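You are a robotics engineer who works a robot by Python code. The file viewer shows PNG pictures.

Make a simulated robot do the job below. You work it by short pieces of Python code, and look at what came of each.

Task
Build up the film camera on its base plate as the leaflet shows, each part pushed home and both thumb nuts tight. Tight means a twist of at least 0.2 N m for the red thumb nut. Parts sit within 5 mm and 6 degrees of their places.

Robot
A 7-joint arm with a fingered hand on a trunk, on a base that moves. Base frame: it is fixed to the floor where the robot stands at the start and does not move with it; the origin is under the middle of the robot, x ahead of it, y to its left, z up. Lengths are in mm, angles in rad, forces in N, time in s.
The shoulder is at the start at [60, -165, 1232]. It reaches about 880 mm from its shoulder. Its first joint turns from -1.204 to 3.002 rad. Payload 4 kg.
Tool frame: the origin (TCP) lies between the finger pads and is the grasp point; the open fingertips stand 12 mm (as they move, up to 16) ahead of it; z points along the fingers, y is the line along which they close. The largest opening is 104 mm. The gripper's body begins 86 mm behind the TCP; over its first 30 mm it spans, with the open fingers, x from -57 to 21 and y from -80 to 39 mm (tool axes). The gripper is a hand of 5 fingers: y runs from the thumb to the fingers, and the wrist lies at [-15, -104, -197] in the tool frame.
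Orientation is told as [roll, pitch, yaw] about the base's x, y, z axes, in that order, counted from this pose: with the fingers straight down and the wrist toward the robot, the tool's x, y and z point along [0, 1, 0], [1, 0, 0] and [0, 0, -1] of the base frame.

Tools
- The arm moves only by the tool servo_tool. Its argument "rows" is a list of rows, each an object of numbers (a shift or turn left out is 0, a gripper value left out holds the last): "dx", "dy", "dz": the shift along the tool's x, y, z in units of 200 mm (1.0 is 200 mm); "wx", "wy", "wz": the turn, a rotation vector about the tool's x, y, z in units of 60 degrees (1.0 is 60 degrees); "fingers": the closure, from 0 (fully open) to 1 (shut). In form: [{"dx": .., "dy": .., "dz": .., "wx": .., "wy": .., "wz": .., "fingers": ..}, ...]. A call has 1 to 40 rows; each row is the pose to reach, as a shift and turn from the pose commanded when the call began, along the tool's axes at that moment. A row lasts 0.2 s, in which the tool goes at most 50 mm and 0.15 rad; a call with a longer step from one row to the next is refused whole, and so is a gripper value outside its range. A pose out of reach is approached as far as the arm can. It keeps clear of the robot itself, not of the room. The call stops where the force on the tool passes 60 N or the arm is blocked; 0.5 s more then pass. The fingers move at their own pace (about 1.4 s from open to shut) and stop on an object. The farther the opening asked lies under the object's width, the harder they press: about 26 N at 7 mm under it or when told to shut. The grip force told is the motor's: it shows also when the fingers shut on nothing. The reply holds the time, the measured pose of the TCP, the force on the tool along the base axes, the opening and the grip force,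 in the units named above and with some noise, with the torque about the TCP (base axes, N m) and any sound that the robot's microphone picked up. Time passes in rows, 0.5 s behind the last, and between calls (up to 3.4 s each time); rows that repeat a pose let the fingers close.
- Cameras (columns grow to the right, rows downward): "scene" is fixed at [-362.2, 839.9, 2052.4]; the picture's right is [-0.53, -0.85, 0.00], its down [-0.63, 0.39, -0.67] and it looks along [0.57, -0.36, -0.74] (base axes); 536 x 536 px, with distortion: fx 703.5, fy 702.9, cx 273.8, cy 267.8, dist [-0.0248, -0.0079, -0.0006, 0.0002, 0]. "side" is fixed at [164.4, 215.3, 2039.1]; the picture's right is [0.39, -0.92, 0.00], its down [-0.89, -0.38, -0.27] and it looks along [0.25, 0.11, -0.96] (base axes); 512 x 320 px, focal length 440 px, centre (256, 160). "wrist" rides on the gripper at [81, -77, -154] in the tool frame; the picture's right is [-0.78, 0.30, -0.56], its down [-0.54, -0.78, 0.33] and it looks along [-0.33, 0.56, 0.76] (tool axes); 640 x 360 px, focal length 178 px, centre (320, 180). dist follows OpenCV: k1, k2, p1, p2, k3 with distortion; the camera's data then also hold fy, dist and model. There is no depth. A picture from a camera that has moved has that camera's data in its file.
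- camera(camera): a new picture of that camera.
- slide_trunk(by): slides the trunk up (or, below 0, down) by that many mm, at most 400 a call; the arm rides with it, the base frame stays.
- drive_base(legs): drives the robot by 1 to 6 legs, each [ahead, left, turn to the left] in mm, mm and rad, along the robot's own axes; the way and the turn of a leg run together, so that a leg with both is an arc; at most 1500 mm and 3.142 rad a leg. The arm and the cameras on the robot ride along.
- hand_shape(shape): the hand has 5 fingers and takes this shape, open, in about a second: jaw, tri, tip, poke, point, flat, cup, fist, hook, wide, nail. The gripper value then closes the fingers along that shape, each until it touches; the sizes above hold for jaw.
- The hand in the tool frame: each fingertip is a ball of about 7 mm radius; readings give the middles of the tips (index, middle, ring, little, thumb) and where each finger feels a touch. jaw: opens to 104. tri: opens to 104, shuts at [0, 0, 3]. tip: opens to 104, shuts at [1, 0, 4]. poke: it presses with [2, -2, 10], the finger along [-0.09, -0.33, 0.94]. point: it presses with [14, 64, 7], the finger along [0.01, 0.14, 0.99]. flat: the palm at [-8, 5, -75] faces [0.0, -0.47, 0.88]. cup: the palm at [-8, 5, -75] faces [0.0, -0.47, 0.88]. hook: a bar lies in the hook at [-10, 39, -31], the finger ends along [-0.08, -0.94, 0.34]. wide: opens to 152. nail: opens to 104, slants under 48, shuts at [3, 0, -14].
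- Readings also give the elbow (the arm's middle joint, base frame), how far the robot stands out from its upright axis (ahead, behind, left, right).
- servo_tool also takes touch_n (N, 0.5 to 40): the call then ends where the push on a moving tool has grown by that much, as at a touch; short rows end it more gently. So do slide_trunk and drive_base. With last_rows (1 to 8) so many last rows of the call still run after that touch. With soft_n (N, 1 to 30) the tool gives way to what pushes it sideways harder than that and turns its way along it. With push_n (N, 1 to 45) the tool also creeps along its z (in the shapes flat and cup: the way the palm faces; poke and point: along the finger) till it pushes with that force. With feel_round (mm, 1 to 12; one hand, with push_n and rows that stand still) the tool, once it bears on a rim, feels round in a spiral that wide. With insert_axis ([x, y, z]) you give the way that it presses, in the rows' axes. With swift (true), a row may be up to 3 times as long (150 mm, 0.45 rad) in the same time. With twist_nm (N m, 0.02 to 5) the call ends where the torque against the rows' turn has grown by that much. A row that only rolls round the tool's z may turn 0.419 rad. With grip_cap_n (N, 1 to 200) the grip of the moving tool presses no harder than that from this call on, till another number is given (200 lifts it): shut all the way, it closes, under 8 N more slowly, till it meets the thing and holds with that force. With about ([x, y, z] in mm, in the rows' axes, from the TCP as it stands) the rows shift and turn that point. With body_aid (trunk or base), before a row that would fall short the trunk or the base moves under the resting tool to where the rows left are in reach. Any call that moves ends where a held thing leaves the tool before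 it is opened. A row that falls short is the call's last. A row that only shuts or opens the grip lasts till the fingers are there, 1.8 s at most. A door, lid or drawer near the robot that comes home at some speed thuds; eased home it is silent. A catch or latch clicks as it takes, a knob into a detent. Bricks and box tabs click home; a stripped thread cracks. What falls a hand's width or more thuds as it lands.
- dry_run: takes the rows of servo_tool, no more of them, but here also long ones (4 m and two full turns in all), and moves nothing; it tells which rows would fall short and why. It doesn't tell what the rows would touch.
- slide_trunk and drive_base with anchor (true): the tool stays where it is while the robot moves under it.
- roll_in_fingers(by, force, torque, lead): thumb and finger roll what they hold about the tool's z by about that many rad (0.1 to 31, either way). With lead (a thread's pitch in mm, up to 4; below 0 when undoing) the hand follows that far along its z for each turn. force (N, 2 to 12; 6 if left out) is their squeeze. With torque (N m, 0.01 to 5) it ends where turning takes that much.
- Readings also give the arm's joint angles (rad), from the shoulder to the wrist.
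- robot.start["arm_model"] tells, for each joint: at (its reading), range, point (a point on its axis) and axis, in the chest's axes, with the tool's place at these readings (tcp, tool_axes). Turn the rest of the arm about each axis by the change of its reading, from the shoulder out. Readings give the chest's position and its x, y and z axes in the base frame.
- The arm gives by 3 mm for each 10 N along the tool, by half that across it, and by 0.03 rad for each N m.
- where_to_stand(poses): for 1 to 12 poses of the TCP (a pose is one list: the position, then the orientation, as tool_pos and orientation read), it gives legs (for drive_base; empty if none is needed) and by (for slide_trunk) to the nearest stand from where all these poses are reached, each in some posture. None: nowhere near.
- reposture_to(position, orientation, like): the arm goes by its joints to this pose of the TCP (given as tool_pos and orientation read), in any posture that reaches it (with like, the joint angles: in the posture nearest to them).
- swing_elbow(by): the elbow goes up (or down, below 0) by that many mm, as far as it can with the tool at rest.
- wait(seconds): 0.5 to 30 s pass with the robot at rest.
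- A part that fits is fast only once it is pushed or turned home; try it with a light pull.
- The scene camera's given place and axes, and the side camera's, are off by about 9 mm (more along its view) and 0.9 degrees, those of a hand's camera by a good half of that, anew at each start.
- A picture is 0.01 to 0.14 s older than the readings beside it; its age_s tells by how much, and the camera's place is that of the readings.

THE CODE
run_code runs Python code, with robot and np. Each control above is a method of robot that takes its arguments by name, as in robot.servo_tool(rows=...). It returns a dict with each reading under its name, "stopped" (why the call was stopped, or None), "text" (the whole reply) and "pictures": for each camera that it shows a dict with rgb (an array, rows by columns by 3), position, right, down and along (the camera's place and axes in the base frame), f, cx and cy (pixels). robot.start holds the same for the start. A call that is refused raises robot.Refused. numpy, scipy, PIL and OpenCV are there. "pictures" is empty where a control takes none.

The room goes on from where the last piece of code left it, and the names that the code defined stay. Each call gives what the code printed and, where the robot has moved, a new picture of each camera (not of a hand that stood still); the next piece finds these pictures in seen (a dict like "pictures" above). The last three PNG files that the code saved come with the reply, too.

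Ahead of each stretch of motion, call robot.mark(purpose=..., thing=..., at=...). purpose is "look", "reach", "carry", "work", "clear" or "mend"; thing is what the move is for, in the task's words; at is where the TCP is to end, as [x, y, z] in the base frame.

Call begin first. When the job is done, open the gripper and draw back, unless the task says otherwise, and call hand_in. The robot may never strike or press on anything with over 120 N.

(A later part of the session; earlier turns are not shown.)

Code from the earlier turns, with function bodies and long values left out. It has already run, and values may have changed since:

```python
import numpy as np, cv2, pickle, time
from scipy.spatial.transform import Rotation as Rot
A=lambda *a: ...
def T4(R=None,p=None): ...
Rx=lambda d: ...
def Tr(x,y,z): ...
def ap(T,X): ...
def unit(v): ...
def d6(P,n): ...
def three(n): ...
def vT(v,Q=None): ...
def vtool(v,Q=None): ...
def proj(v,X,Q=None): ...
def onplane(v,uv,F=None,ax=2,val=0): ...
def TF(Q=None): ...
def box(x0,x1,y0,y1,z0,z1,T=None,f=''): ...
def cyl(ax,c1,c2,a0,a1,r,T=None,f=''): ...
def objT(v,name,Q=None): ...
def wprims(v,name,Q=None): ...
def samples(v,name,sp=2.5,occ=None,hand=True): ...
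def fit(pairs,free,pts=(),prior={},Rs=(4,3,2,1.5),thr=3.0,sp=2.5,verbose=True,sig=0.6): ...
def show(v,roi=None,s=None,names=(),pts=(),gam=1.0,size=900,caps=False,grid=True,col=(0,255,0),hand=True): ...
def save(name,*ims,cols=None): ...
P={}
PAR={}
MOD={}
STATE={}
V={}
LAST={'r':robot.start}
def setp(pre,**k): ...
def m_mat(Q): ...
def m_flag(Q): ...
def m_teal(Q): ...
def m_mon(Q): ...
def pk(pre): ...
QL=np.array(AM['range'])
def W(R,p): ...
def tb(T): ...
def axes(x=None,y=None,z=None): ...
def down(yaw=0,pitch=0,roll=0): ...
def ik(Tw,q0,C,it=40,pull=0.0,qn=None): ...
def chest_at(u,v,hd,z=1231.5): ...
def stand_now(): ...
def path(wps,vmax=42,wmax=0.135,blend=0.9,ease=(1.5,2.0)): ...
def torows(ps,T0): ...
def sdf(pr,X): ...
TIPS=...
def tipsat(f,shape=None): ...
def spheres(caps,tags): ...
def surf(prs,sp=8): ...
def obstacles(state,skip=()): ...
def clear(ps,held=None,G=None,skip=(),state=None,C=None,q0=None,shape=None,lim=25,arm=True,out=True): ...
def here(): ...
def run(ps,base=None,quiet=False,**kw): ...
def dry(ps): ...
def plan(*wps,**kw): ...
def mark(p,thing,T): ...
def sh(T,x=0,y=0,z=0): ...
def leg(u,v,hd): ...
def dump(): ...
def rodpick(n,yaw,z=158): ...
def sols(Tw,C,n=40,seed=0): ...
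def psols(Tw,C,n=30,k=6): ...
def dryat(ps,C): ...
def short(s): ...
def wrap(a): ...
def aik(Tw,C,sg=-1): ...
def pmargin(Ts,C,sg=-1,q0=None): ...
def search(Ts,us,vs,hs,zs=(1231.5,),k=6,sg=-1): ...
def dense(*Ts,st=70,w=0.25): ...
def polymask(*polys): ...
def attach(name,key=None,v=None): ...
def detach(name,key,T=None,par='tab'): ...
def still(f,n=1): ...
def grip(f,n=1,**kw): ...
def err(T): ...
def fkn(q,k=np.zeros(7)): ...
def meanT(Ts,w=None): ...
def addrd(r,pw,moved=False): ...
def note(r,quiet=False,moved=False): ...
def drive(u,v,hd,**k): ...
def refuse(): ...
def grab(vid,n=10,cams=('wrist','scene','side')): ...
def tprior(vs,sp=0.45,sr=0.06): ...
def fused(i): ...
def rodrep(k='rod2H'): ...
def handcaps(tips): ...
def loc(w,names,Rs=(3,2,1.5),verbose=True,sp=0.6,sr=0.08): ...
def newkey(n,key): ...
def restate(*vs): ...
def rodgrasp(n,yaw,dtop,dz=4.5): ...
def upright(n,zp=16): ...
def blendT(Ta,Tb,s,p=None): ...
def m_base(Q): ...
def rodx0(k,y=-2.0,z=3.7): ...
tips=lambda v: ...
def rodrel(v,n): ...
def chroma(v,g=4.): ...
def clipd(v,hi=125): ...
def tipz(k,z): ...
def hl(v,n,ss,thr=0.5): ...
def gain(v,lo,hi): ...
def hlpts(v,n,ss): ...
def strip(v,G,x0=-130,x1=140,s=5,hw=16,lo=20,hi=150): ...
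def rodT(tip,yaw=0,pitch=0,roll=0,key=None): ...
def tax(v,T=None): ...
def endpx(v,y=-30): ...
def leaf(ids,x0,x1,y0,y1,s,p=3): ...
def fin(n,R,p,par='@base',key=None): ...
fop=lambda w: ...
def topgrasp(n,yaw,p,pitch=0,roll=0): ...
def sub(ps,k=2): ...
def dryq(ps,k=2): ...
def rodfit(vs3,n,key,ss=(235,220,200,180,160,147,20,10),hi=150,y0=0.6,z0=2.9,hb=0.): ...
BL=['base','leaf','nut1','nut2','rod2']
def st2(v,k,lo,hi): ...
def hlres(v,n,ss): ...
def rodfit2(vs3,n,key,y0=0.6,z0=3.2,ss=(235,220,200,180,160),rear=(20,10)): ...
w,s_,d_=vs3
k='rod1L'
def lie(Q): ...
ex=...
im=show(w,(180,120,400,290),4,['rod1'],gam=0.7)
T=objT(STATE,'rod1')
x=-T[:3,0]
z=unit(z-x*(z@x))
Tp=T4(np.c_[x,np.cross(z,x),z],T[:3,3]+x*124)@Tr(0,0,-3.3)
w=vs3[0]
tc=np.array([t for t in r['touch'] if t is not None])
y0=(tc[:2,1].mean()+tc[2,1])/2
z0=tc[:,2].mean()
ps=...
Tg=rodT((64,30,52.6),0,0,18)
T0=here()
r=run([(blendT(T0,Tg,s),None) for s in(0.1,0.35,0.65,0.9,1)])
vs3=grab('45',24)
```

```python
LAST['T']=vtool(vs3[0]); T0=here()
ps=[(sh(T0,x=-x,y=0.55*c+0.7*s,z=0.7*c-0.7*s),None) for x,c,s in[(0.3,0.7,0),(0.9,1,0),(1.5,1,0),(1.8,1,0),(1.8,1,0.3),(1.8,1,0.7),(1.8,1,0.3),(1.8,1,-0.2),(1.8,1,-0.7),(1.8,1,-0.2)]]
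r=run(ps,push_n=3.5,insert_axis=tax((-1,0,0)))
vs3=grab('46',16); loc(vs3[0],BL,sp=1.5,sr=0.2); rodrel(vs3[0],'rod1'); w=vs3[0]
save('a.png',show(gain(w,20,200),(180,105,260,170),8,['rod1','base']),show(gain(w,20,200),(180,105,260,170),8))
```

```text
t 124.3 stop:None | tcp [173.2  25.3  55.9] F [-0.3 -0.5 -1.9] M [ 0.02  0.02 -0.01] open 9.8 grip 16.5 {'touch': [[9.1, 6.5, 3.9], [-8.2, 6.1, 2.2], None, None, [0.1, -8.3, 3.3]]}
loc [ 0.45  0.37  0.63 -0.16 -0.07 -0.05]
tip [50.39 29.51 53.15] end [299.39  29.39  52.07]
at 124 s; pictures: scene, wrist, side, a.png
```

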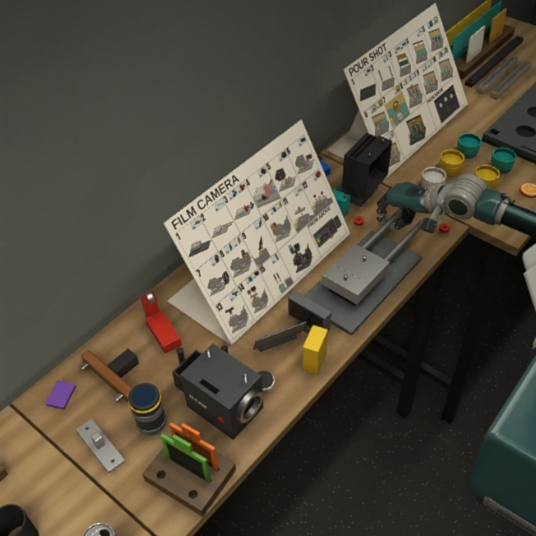

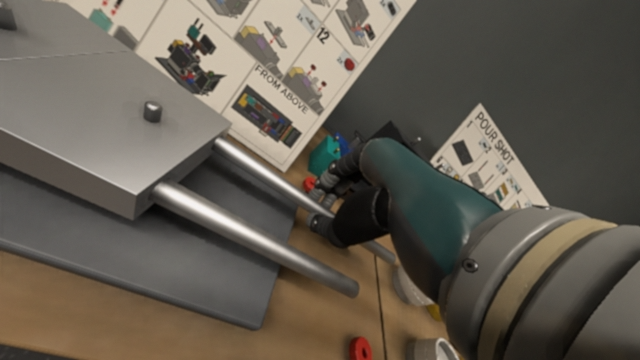

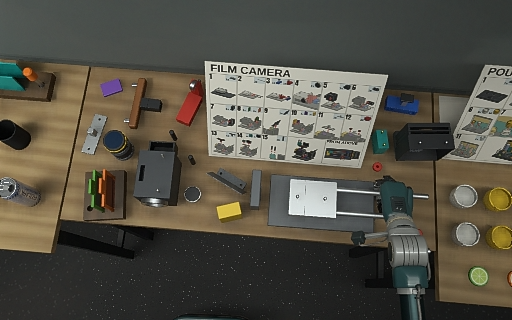

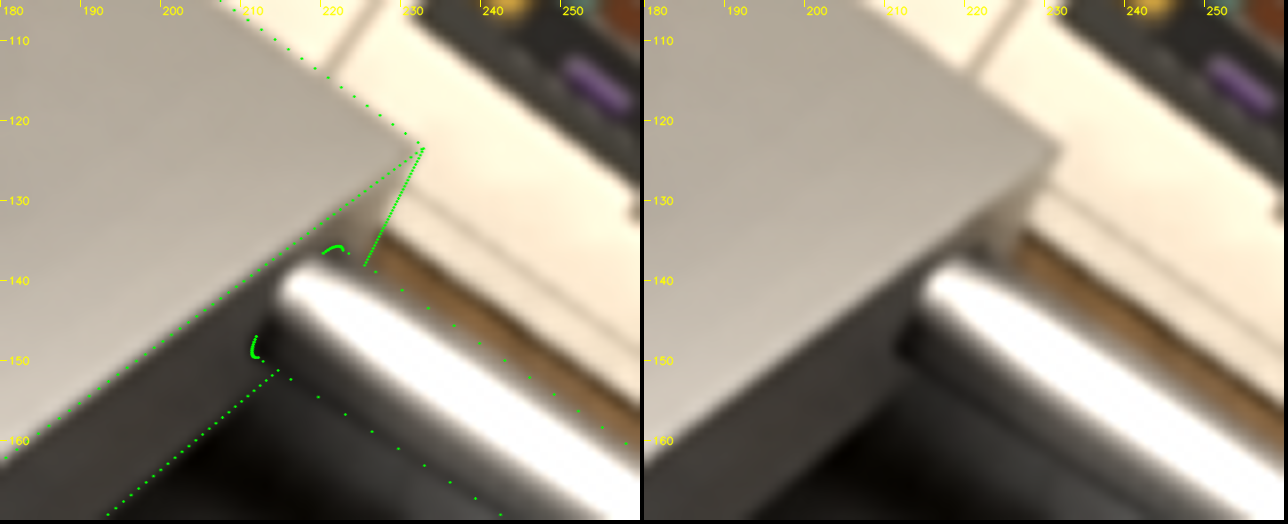

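```python
LAST['T']=vtool(w); T0=here()
ps=[(sh(T0,x=-x,y=0.5,z=-0.1),None) for x in list(np.arange(4,65,5))+[67,69.5,72,74.5,77,79]]
r=run(ps,touch_n=9)
vs3=grab('47',16); loc(vs3[0],BL,sp=1.5,sr=0.2); rodrel(vs3[0],'rod1'); w=vs3[0]; print(endpx(vs3[2],30),endpx(vs3[2],-30))
```

```text
t 128.6 stop:stopped in row 19: the force on the tool changed by as much as was asked; the commanded pose now lies on the row's line, as far along as the tool got | tcp [100.9  27.1  55.5] F [ 3.2  0.7 -1.6] M [ 0.03 -0.02  0.03] open 9.6 grip 15.9 {'touch': [[8.0, 7.4, 3.0], [-8.4, 5.6, 3.4], None, None, [-1.7, -7.2, 3.0]], 'stopped in row 19': "the force on the tool changed by as much as was asked; the commanded pose now lies on the row's line, as far along as the tool got"}
loc [-0.4  -0.36  0.17  0.02 -0.02 -0.04]
tip [-21.09  30.59  52.97] end [227.91  30.28  51.92]
227.25 228.0
at 129 s; pictures: scene, wrist, side
```

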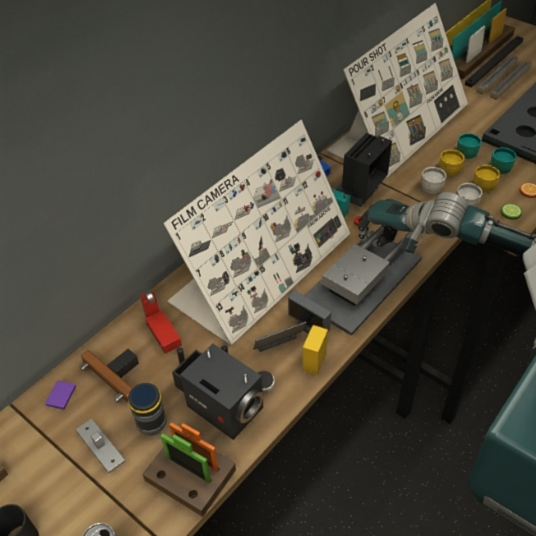

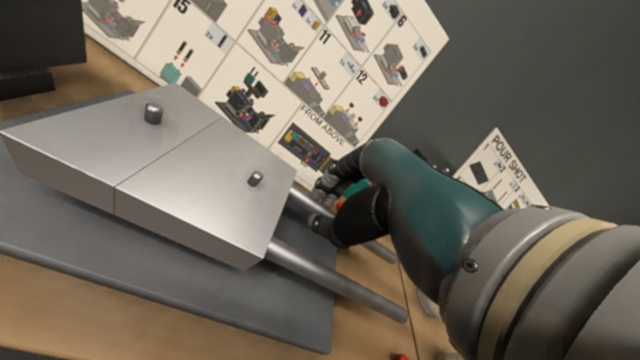

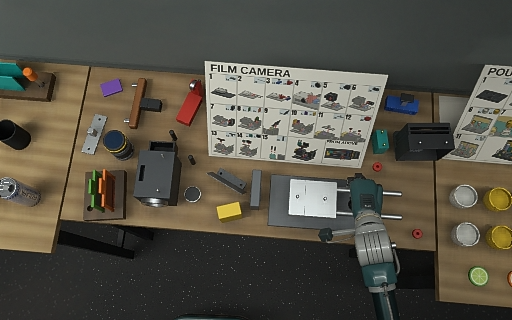

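```python
import inspect, os, time
s=open('lib.py').read()
def pm(n):
    print(n, STATE.get(n), np.round(tb(objT(STATE,n))[:3,3],1), np.round(Rot.from_matrix(tb(objT(STATE,n))[:3,:3]).as_euler('xyz',degrees=True),1))
    for k,M,h,f in MOD[n](P):
        if k=='box' and np.allclose(M[:3,:3],np.eye(3)): print('   box',np.round(np.c_[M[:3,3]-h,M[:3,3]+h].ravel(),1),f)
        else: print('  ',k,np.round(M[:3,3],1),'z',np.round(M[:3,2],2),np.round(h,1),f)
for n in ['base','red','blue','wheel','body','lens','mat','flag']: pm(n)
print(list(V))
```

```text
base base0 [ 1.  -3.1  0. ] [0. 0. 0.]
   box [-110.4  168.   -69.6   69.6    0.    11.4] 
   box [-60.2  60.2 -46.1  46.1  37.8  67.2] 
   box [-50.   50.  -35.   35.   11.4  37.8] n
   cyl [-40.2   0.   73. ] z [0. 0. 1.] [3.5 3.5 5.8] s
   cyl [29.8  0.  73. ] z [0. 0. 1.] [3.5 3.5 5.8] s
   cyl [ 60.2 -30.   52.6] z [1. 0. 0.] [7.4 7.4 0. ] 
   cyl [60.2 30.  52.6] z [1. 0. 0.] [7.4 7.4 0. ] 
red red0 [-354.  240.    0.] [  0.   0. 162.]
   box [-19.8  19.8 -45.   43.    0.   25.7] 
   box [-12.  12. -57. -45.   0.  90.] 
   cyl [  0. -38.  81.] z [1. 0. 0.] [11. 11.  6.] s
blue blue0 [245.5 299.5   0. ] [  0.   0. -94.]
   box [-18.   18.  -45.   45.    0.   25.7] 
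   box [-6.   6.  -6.   6.  25.7 55. ] 
   box [-11.  11. -18.  18.  55.  62.] 
wheel wheel0 [-315.1   -6.2    0. ] [0. 0. 0.]
   cyl [0.  0.  9.1] z [0. 0. 1.] [19.2 19.2  9.1] 
body body0 [-401.1   19.5    0. ] [  0.    0.  -89.2]
   box [-60.   60.  -44.9  44.9   0.  108.8] 
   box [-97.5 -60.  -34.2  34.2  20.4  67.6] 
   cyl [65.7  0.  68.1] z [1. 0. 0.] [32.5 32.5  5.8] s
   box [-20.1  20.4 -36.2 -25.7 108.8 108.8] 
   cyl [-45.9  17.7 118.3] z [0. 0. 1.] [3.  3.  9.5] s
   cyl [ 44.2  17.7 118.3] z [0. 0. 1.] [3.  3.  9.5] s
lens lens0 [-520.3  105.6    0. ] [0. 0. 0.]
   cyl [ 0.   0.  60.5] z [0. 0. 1.] [28.5 28.5 45.5] 
   cyl [0.  0.  7.5] z [0. 0. 1.] [25.  25.   7.5] 
mat mat0 [270.4 195.    0. ] [  0.   0. -86.]
   box [  0.   66.  -54.   54.   30.  146.6] 
   box [  0.  45. -50.  50.   0.  26.] 
   cyl [ 52.5 -32.  154.6] z [0. 0. 1.] [2.5 2.5 8. ] s
   cyl [ 52.5  32.  154.6] z [0. 0. 1.] [2.5 2.5 8. ] s
   box [  8.5  17.5 -48.   48.  146.6 146.6] s
   box [ 21.5  30.5 -48.   48.  146.6 146.6] s
flag flag0 [-217.5   49.     0. ] [   0.    0. -116.]
   box [-10.   12.  -42.5  42.5   0.    8. ] 
   box [21.9  0.  34.3] z [0.34 0.   0.94] [ 1.5 55.  29. ] 
   cyl [  0. -32.   8.] z [0. 0. 1.] [3. 3. 0.] s
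   cyl [ 0. 32.  8.] z [0. 0. 1.] [3. 3. 0.] s
['wr0', 'sc0', 'si0', 'wr1', 'sc1', 'si1', 'wr2', 'sc2', 'si2', 'wr3', 'sc3', 'si3', 'wr4', 'sc4', 'si4', 'wr5', 'sc5', 'si5', 'wr6', 'sc6', 'si6', 'wr7', 'wr8', 'sc8', 'si8', 'wr9', 'sc9', 'si9', 'wr10', 'sc10', 'si10', 'wr11', 'sc11', 'si11', 'wr12', 'sc12', 'si12', 'wr13', 'sc13', 'si13', 'wr14', 'sc14', 'si14', 'wr150', 'sc150', 'si150', 'wr151', 'sc151', 'si151', 'wr16', 'sc16', 'si16', 'wr17', 'sc17', 'si17', 'wr18', 'sc18', 'si18', 'wr19', 'sc19', 'si19', 'wr20', 'sc20', 'si20', 'wr21', 'sc21', 'si21', 'wr22', 'sc22', 'si22', 'wr23', 'sc23', 'si23', 'wr24', 'sc24', 'si24', 'wr25', 'sc25', 'si25', 'wr26', 'sc26', 'si26', 'wr27', 'sc27', 'si27', 'wr28', 'sc28', 'si28', 'si29', 'si30', 'wr31', 'sc31', 'si31', 'wr32', 'sc32', 'si32', 'wr33', 'sc33', 'si33', 'wr34', 'sc34', 'si34', 'wr35', 'sc35', 'si35', 'wr36', 'wr37', 'sc37', 'si37', 'wr38', 'sc38', 'si38', 'wr39', 'sc39', 'si39', 'wr40', 'sc40', 'si40', 'wr41', 'sc41', 'si41', 'wr42', 'wr43', 'sc43', 'si43', 'wr44', 'sc44', 'si44', 'wr45', 'sc45', 'si45', 'wr46', 'sc46', 'si46', 'wr47', 'sc47', 'si47']
at 129 s; pictures: none, as the robot has not moved
```

```python
print(s[s.find("if verbose:\n        prin"):][:2600])
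w,sc,si=grab('48',10)
save('a.png',show(sc,None,2,[]) if False else cv2.resize(np.clip(sc['img'],0,255).astype(np.uint8),None,fx=2,fy=2,interpolation=cv2.INTER_CUBIC))
save('b.png',cv2.resize(np.clip(si['img'],0,255).astype(np.uint8),None,fx=2.5,fy=2.5,interpolation=cv2.INTER_CUBIC))
save('c.png',cv2.resize(np.clip(w['img'],0,255).astype(np.uint8),None,fx=2,fy=2,interpolation=cv2.INTER_CUBIC))
print([f for f in os.listdir('.') if f.endswith('.png')])
```

```text
if verbose:
        print('n',len(r),'med|e| %.2f'%np.median(np.abs(r+J@dx)),' '.join('%s=%.2f(%.2f)'%(k,P[k],s) for k,s in zip(free,sd) if verbose is True or any(k.startswith(a) for a in verbose)))
    "picture of the plane z=0 of frame F; x right, 
['a.png', 'c.png', 'b.png']
at 129 s; pictures: a.png, b.png, c.png
```

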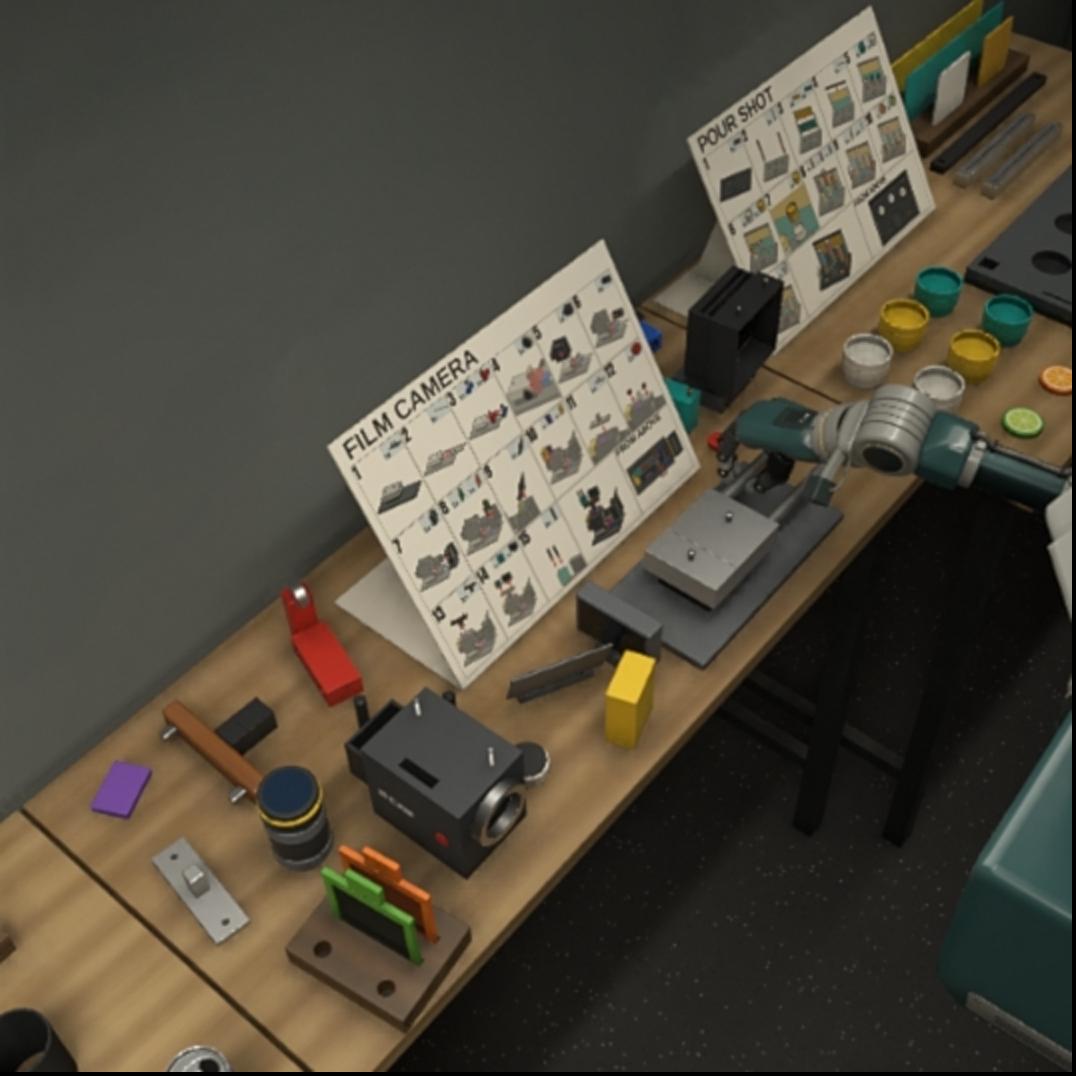

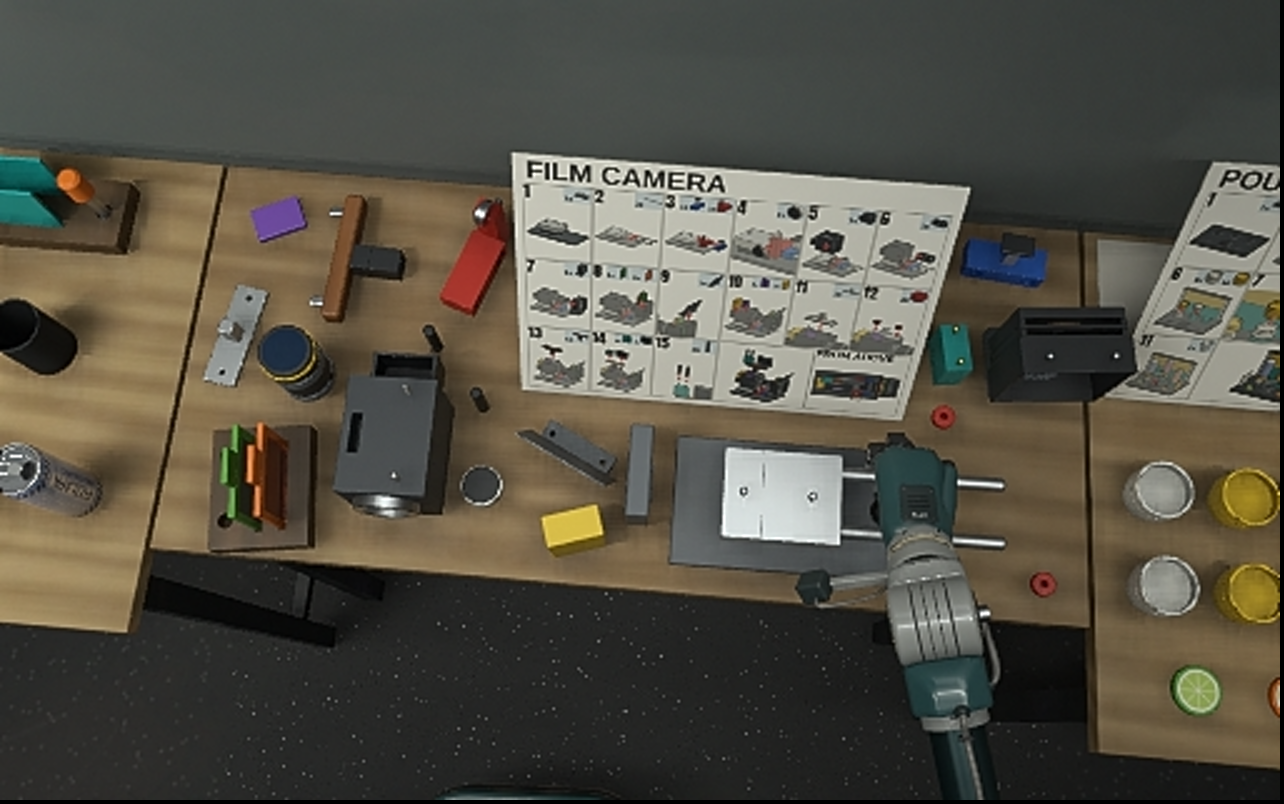

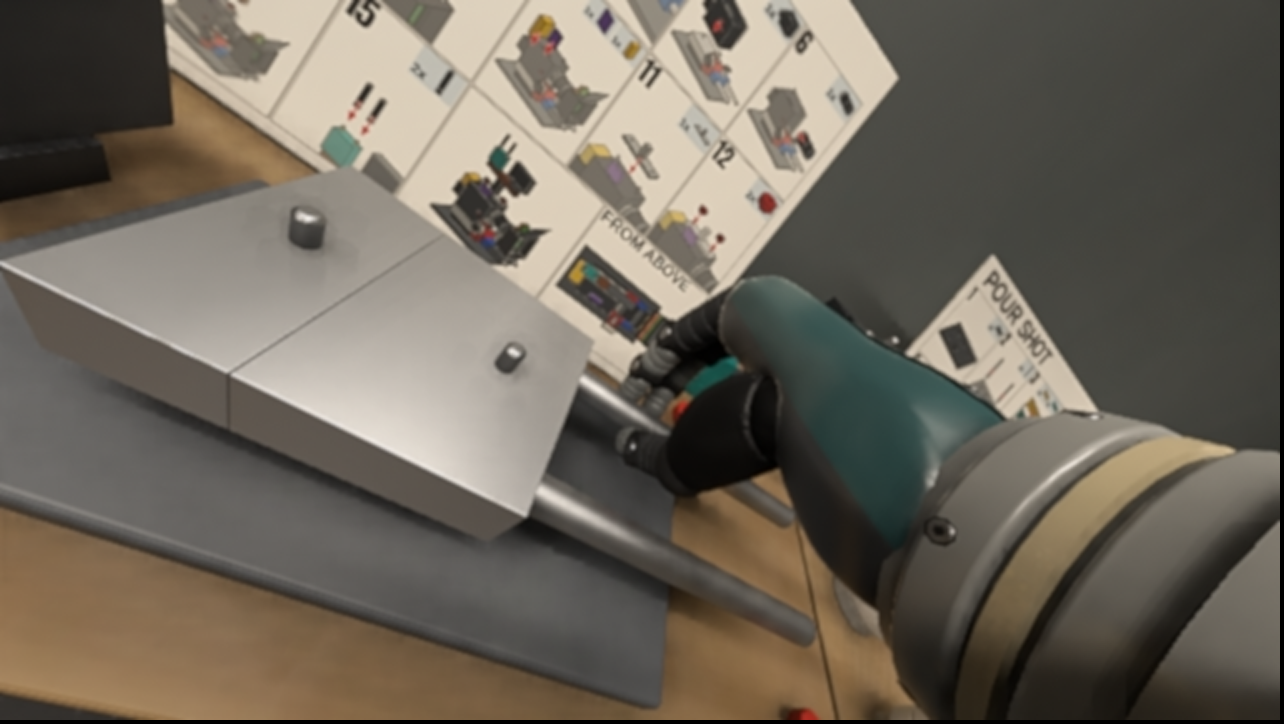

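```python
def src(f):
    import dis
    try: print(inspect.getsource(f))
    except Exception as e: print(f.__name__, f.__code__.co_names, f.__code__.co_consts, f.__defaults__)
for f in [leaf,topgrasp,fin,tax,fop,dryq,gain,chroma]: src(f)
print(tb(objT(STATE,'leaf')).round(2)); pm('leaf')
for k,v in V.items():
    if v['cam']=='wrist':
        T=tb(vT(v)); print(k,T[:3,3].round(),T[:3,2].round(2),end=' | ')
```

```text
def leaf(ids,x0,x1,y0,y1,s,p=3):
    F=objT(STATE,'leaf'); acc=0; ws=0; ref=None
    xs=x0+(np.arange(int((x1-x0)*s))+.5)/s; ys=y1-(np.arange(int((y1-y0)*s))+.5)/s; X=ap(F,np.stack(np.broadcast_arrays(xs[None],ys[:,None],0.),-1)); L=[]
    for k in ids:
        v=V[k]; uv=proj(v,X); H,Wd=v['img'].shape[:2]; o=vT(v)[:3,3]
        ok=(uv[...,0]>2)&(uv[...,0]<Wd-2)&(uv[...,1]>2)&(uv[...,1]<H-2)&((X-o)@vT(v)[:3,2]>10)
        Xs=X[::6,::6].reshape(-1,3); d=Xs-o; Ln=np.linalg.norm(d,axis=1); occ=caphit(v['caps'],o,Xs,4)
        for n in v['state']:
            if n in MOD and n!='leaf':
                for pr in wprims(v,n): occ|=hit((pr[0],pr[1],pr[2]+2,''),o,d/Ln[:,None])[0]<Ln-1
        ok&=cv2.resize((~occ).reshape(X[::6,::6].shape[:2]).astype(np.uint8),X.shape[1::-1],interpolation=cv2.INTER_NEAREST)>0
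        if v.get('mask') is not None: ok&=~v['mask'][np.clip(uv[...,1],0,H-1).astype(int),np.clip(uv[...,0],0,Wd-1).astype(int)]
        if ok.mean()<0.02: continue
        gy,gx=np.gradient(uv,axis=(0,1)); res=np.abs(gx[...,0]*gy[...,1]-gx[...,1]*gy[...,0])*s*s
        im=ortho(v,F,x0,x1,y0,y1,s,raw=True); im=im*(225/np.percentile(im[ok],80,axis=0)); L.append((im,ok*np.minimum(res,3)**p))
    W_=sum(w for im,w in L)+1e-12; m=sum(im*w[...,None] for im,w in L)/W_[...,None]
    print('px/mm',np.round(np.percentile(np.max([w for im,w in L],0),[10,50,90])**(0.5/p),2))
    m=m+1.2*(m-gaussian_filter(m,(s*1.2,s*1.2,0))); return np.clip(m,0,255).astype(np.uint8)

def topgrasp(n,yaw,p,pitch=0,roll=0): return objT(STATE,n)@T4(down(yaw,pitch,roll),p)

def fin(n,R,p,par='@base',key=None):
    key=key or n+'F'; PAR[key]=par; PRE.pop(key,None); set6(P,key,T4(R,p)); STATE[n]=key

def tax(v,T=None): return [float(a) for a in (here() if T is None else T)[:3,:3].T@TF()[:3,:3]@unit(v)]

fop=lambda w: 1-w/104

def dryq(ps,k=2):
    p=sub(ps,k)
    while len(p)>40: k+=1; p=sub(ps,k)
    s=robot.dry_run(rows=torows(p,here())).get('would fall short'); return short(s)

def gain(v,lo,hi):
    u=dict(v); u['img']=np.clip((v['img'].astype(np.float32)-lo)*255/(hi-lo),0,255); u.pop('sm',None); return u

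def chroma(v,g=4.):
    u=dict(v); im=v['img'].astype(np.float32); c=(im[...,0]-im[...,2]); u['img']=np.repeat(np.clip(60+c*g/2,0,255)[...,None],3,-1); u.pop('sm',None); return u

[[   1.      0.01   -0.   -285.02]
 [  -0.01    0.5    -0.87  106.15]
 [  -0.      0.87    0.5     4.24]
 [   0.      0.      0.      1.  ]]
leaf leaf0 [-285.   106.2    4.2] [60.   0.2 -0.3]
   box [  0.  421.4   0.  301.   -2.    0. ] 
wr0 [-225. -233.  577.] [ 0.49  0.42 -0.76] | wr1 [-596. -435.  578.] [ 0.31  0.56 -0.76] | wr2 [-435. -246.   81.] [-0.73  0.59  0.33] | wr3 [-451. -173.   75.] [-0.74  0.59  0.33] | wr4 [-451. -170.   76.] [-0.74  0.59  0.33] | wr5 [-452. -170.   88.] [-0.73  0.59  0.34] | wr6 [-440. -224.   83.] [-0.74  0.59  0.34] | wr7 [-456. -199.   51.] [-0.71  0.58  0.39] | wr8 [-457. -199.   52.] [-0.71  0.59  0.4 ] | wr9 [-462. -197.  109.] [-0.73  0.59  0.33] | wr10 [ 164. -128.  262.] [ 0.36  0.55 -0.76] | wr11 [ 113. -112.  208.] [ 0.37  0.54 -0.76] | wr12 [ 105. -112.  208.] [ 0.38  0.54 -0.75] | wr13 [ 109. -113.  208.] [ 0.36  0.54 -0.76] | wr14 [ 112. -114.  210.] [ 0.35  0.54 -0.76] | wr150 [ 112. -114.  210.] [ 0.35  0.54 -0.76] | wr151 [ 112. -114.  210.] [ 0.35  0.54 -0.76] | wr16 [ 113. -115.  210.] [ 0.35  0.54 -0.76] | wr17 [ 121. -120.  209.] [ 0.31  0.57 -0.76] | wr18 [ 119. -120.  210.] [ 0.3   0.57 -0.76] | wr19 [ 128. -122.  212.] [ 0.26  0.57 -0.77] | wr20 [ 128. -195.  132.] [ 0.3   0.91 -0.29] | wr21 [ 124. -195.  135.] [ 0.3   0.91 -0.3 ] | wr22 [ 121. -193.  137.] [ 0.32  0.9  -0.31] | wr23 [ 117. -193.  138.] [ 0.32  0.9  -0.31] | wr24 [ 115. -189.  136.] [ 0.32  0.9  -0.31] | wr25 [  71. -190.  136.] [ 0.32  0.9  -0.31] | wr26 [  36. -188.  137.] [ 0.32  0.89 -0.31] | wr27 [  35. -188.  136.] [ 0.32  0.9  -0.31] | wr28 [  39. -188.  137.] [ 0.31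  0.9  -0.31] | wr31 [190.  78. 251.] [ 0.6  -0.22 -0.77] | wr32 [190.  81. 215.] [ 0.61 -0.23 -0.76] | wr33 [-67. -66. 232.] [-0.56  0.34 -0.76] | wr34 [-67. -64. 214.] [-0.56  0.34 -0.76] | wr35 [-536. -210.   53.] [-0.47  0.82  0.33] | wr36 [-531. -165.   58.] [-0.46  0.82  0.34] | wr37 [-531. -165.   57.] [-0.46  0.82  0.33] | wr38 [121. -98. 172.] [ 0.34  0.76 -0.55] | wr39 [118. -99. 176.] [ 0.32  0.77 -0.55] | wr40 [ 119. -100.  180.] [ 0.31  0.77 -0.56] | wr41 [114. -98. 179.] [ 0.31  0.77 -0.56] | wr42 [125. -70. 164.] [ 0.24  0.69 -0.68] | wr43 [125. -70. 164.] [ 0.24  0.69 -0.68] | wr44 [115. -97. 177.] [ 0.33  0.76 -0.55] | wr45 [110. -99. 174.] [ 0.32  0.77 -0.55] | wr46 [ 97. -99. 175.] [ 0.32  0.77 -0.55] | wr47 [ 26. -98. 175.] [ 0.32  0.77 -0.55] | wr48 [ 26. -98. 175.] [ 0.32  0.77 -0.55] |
at 129 s; pictures: none, as the robot has not moved
```

```python
ids=[k for k in V if k.startswith('wr')]
save('a.png',leaf(ids,135,285,170,262,7))
save('b.png',leaf(ids,205,421,0,95,6))
ims=[]
for k in ['sc48','si48','wr0','wr1','wr33','wr34','wr9','wr35']:
    v=V[k]; uv=proj(v,ap(objT(STATE,'red'),[0,0,30]))
    print(k,uv)
    if 0<uv[0]<v['img'].shape[1] and 0<uv[1]<v['img'].shape[0]:
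        ims.append(show(v,(uv[0]-36,uv[1]-36,uv[0]+36,uv[1]+36),5,gam=0.8))
save('c.png',*ims,cols=3)
```

```text
px/mm [0.35 0.6  0.85]
px/mm [0.88 1.03 1.44]
sc48 [160.88 326.16]
si48 [188.22 105.9 ]
wr0 [194.56  89.75]
wr1 [340.46 140.35]
wr33 [409.38 183.23]
wr34 [416.49 180.64]
wr9 [-74.07 478.19]
wr35 [108.31 324.26]
at 129 s; pictures: a.png, b.png, c.png
```

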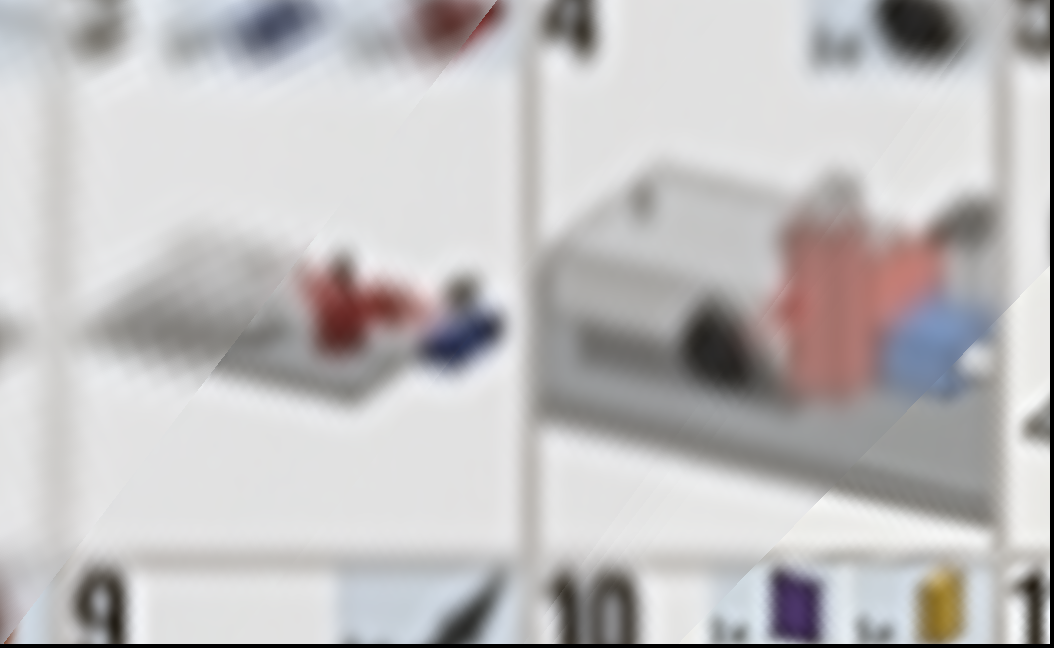

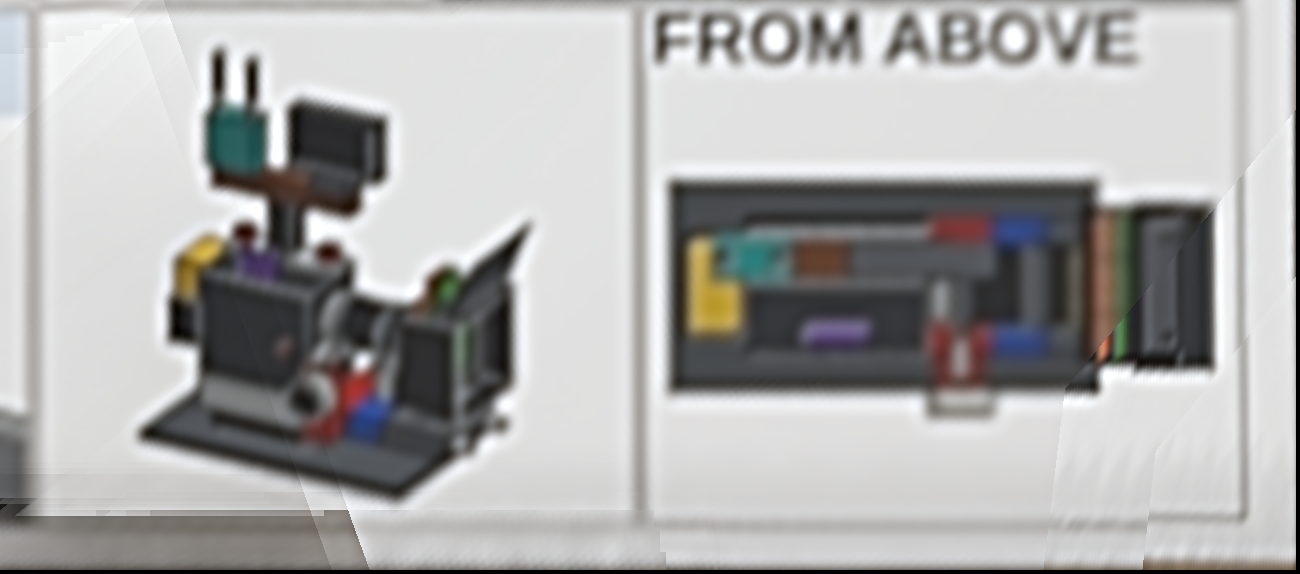

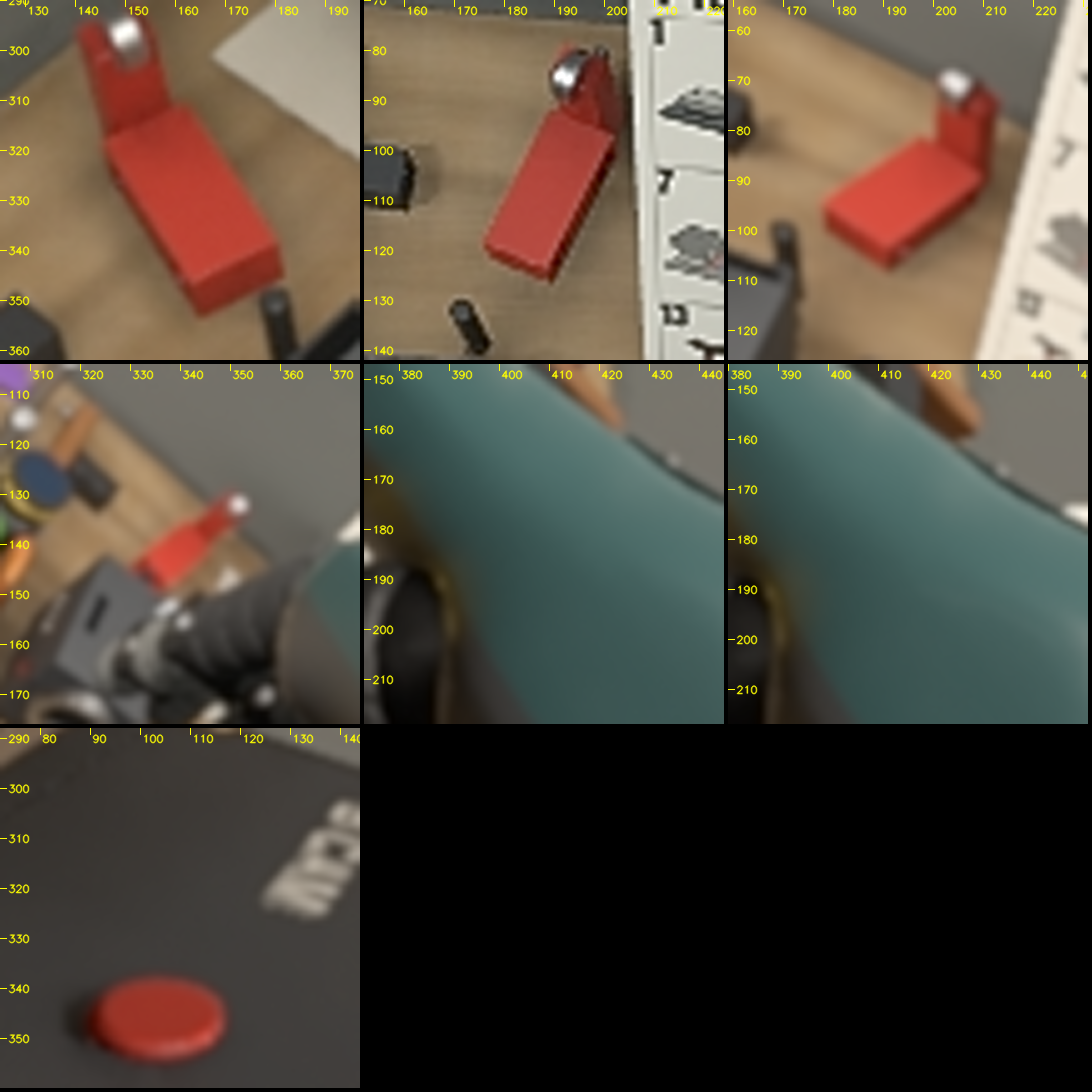

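```python
print(QL.T, LAST['r']['joint angles'])
P.update({'r.a':19.8,'r.y0':-45,'r.y1':45,'r.h':26,'r.ua':18,'r.ut':12,'r.uh':70,'r.gy':-48,'r.gz':75,'r.gr':14,'r.gt':5,'r.pz':35,'r.pl':12,'r.pr':3.5,'r.hz':13})
def mred(Q):
    return [box(-Q['r.a'],Q['r.a'],Q['r.y0'],Q['r.y1'],0,Q['r.h']),box(-Q['r.ua'],Q['r.ua'],Q['r.y0']-Q['r.ut'],Q['r.y0'],0,Q['r.uh']),
            cyl('x',Q['r.gy'],Q['r.gz'],-Q['r.gt'],Q['r.gt'],Q['r.gr'],f='s')]
MOD['red']=mred
rv_=[k for k,v in V.items() if k[:2]=='wr' and ((lambda uv:0<uv[0]<640 and 0<uv[1]<360)(proj(v,ap(objT(STATE,'red'),[0,0,30])))) and samples(v,'red') is not None]
print(rv_)
def avgv(cam,ids):
    u=dict(V[cam+ids[-1]]); u['img']=np.mean([V[cam+i]['img'].astype(np.float32) for i in ids],0); u.pop('sm',None); return u
ids_=[k[2:] for k in V if k[:2]=='si' and 'sc'+k[2:] in V and k[2:] in('38','39','40','41','43','44','45','46','47','48')]
SC=avgv('sc',ids_); SI=avgv('si',ids_)
vs=[SC,SI,V['wr0'],V['wr1']]
save('a.png',*[show(v,'red',None,['red'],size=520) for v in vs],cols=2)
save('b.png',*[show(v,'red',None,[],size=520,gam=0.7) for v in vs],cols=2)
```

```text
[[-1.15 -0.4  -2.57  0.03 -2.86 -2.01 -3.  ]
 [ 2.97  2.57  2.57  2.51  2.86  2.01  3.  ]] [0.089, 1.066, -0.077, 1.777, 0.796, -0.768, 0.325]
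['wr0', 'wr1']
at 129 s; pictures: a.png, b.png
```

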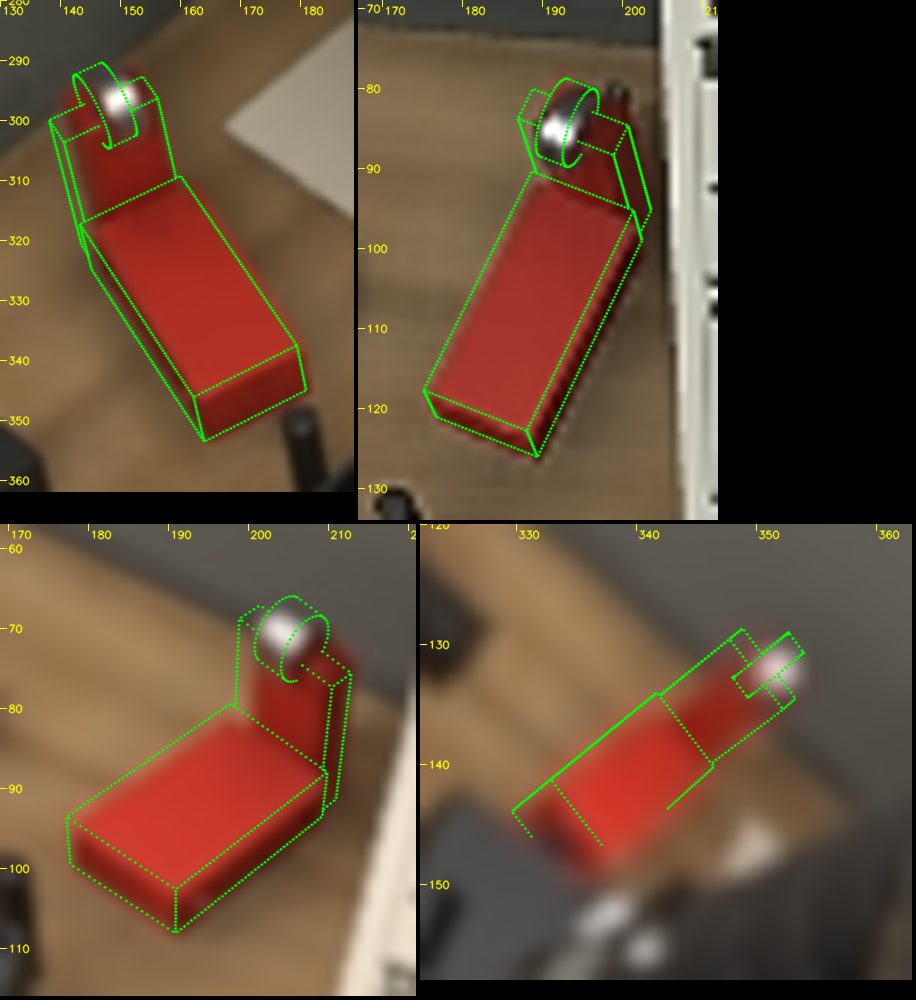

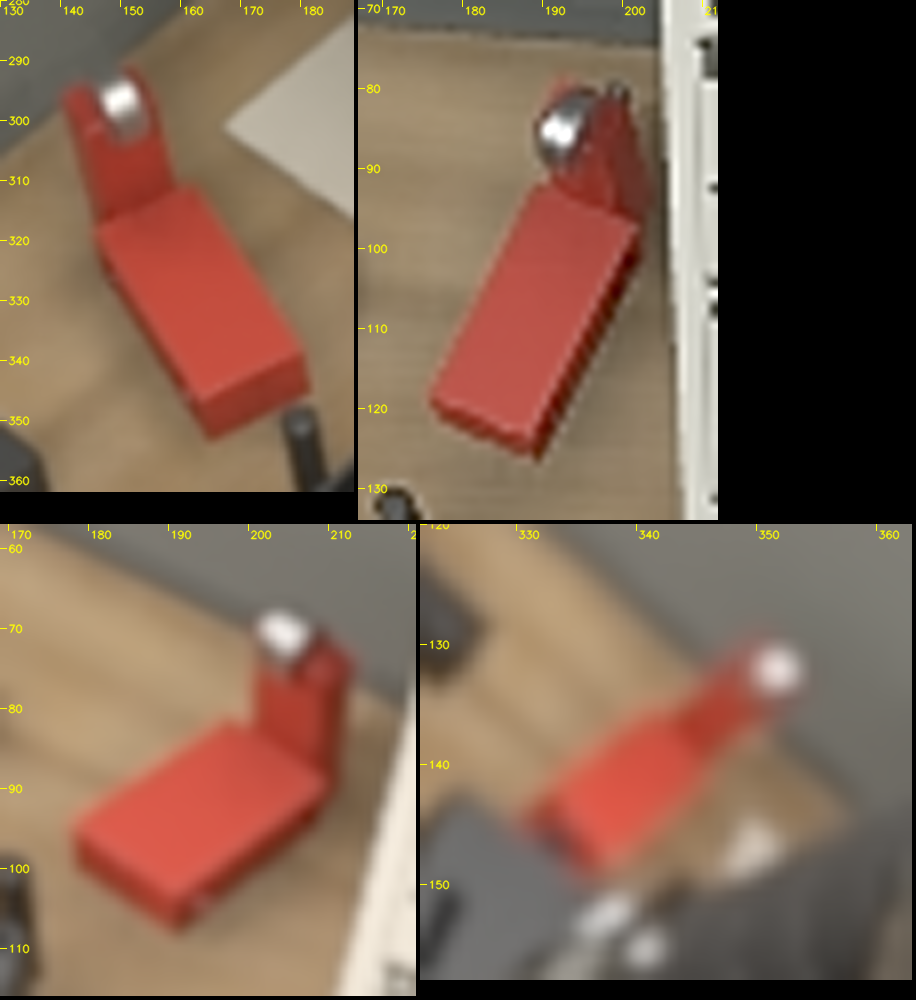

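```python
P.update({'red0.rz':160,'red0.x':-352,'red0.y':238,'r.ua':15,'r.ut':20,'r.uh':72,'r.gy':-48,'r.gz':75,'r.gr':15})
def mred(Q):
    y0=-Q['r.b']
    return [box(-Q['r.a'],Q['r.a'],y0,-y0,0,Q['r.h']),box(-Q['r.ua'],Q['r.ua'],y0-Q['r.ut'],y0,0,Q['r.uh']),
            cyl('x',Q['r.gy'],Q['r.gz'],-Q['r.gt'],Q['r.gt'],Q['r.gr'],f='s')]
P['r.b']=45; MOD['red']=mred
t=tprior([V['wr0'],V['wr1']],2,0.2)
fit([(v,['red']) for v in vs],three('red0')+['r.a','r.b','r.h','r.ua','r.ut','r.uh','r.gy','r.gz','r.gr','r.gt'],Rs=(3,2,1.5,1.2),sp=1.2,prior={'r.gt':(5,1),'r.gr':(15,3)})
save('a.png',*[show(v,'red',None,['red'],size=520,gam=.8) for v in vs],cols=2)
F=objT(STATE,'red')
for z in (30,40,50,60): print(z,onplane(SI,(199.3,80.5),F,2,z))
```

```text
n 988 med|e| 0.14 red0.x=-352.57(0.12) red0.y=237.33(0.22) red0.rz=161.23(0.16) r.a=20.04(0.12) r.b=44.26(0.20) r.h=23.26(0.33) r.ua=13.54(0.19) r.ut=19.48(0.71) r.uh=74.79(1.16) r.gy=-48.38(3.43) r.gz=74.83(3.38) r.gr=14.09(1.93) r.gt=5.18(0.72)
30 [  6.93 -85.03  30.  ]
40 [  3.7  -81.05  40.  ]
50 [  0.48 -77.08  50.  ]
60 [ -2.75 -73.11  60.  ]
at 129 s; pictures: a.png
```

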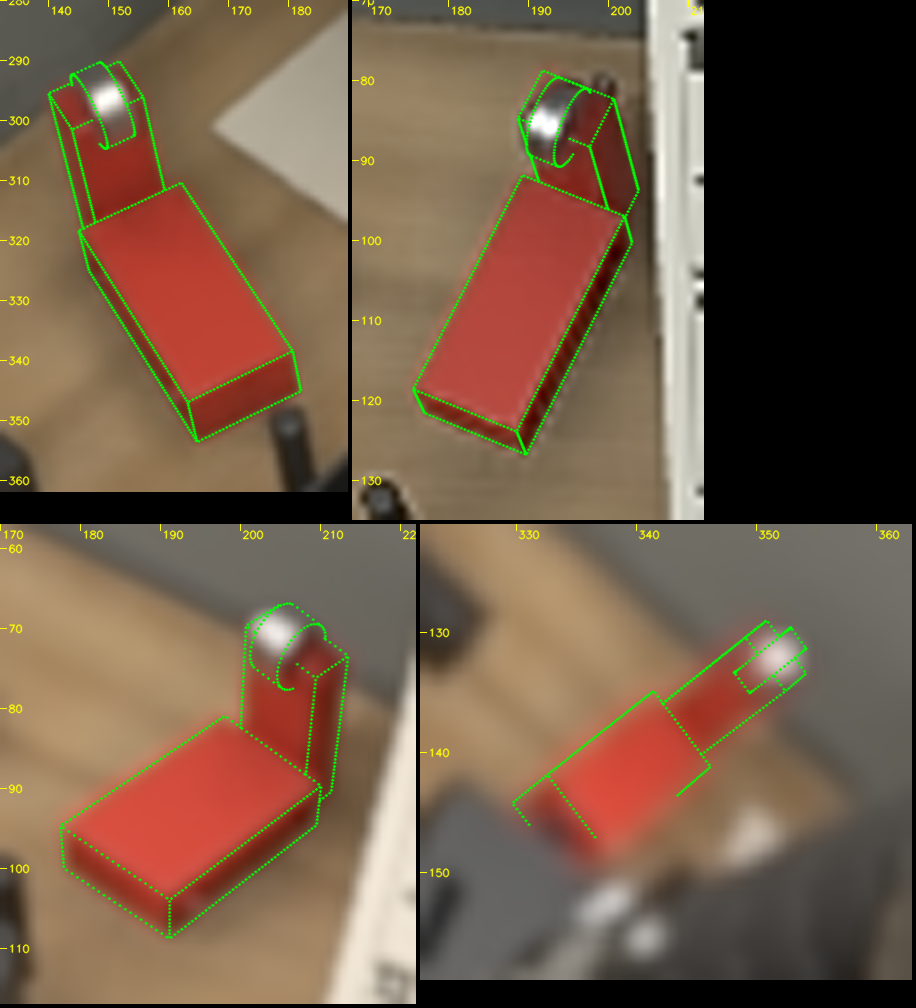

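```python
P.update({'r.h':24,'r.b':44.5,'r.pz':51.5,'r.pl':12.5,'r.pr':3.5,'r.hz':12})
def mred(Q):
    y0=-Q['r.b']
    return [box(-Q['r.a'],Q['r.a'],y0,-y0,0,Q['r.h']),box(-Q['r.ua'],Q['r.ua'],y0-Q['r.ut'],y0,0,Q['r.uh']),
            cyl('x',Q['r.gy'],Q['r.gz'],-Q['r.gt'],Q['r.gt'],Q['r.gr'],f='s'),cyl('y',0,Q['r.pz'],y0-Q['r.ut']-Q['r.pl'],y0-Q['r.ut'],Q['r.pr'],f='s')]
MOD['red']=mred
print(onplane(SI,(185,74)),onplane(SI,(120,69)),onplane(SI,(410,90.5)))
def obstacles(state,skip=()):
    return [(n,p) for n in state if n in MOD and n not in skip and PAR.get(state[n])!='tool' for p in wprims(state,n) if 'h' not in p[3] and p[2].min()>0.1]+[('wall',box(-2000,2000,358,500,-900,900,TF())),('next',box(345,1500,-265,360,-30,0,TF())),('cups',box(365,560,-110,110,0,60,TF())),('left',box(-1600,-668,-160,360,-30,0,TF())),('can',cyl('z',-745,-45,0,125,36,TF()))]
BF=objT(STATE,'base')
print(TIPS['tri'])
for pitch,roll in [(0,0),(0,12),(0,-12)]:
    Gl=T4(down(90,pitch,roll),(0,-3,16)); Tg=objT(STATE,'red')@Gl; print(pitch,roll,'cam',ap(tb(Tg),[81,-77,-154]).round(),'wrist',ap(tb(Tg),[-15,-104,-197]).round())
    clear([(Tg,fop(60))],arm=False,lim=40)
    search([sh(Tg,0,0,100),Tg],range(-800,-400,50),(-500,-450,-400),(60,75,90,105),(1180,1231.5,1280))
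    Tp=[BF@Tr(x,0,40.6)@Gl for x in (270,180,90)]
    search(Tp,range(-200,300,50),(-550,-500,-450,-400),(60,75,90,105),(1231.5,))
```

```text
[-381.36  352.04    0.  ] [-574.46  353.34    0.  ] [277.55 350.16   0.  ]
(array([[  7.9,  57. ,   3.6],
       [ -9.3,  59.4,   4.2],
       [-25.6,  -6.9, -53. ],
       [-37.7,  -9.2, -56.6],
       [  0. , -58.6,   1.6]]), array([[  7.9,   7. ,   4. ],
       [ -9.3,   7. ,   4. ],
       [-25.6,  -6.9, -53. ],
       [-37.7,  -9.2, -56.6],
       [  0. ,  -8. ,   3. ]]))
0 0 cam [-398.  342.  170.] wrist [-455.  259.  213.]
clear(1): wall -10(cam@0), table 4(mid@0), red 8(idx@0)
0.46 u-800 v-400 h105 z1180 | 0.44 u-750 v-400 h105 z1231 | 0.42 u-750 v-400 h105 z1180 | 0.38 u-700 v-400 h105 z1280 | 0.37 u-800 v-400 h105 z1231 | 0.37 u-750 v-400 h105 z1280
0.86 u100 v-550 h105 z1231 | 0.86 u150 v-550 h90 z1231 | 0.85 u200 v-550 h105 z1231 | 0.85 u250 v-550 h105 z1231 | 0.85 u150 v-550 h105 z1231 | 0.83 u100 v-550 h90 z1231
0 12 cam [-409.  310.  183.] wrist [-468.  221.  206.]
clear(1): table 3(mid@0), red 8(idx@0), wall 22(cam@0), ant1 32(lit@0), handle 39(thumb@0)
0.50 u-800 v-400 h105 z1280 | 0.45 u-700 v-400 h90 z1280 | 0.45 u-800 v-400 h105 z1231 | 0.45 u-750 v-400 h90 z1231 | 0.44 u-800 v-400 h90 z1180 | 0.44 u-750 v-400 h105 z1280
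0.84 u250 v-550 h105 z1231 | 0.82 u200 v-500 h105 z1231 | 0.82 u250 v-500 h105 z1231 | 0.82 u150 v-500 h105 z1231 | 0.80 u200 v-550 h105 z1231 | 0.80 u150 v-500 h90 z1231
0 -12 cam [-389.  370.  150.] wrist [-442.  299.  212.]
clear(1): wall -39(cam@0), table 3(idx@0), red 7(palm@0)
0.34 u-700 v-400 h105 z1180 | 0.32 u-650 v-400 h105 z1180 | 0.31 u-650 v-400 h105 z1231 | 0.26 u-600 v-400 h105 z1231 | 0.25 u-700 v-400 h105 z1231 | 0.25 u-750 v-400 h105 z1180
0.85 u0 v-550 h75 z1231 | 0.85 u0 v-550 h90 z1231 | 0.85 u150 v-550 h90 z1231 | 0.85 u100 v-550 h90 z1231 | 0.85 u50 v-550 h90 z1231 | 0.83 u50 v-500 h75 z1231
at 129 s; pictures: none, as the robot has not moved
```

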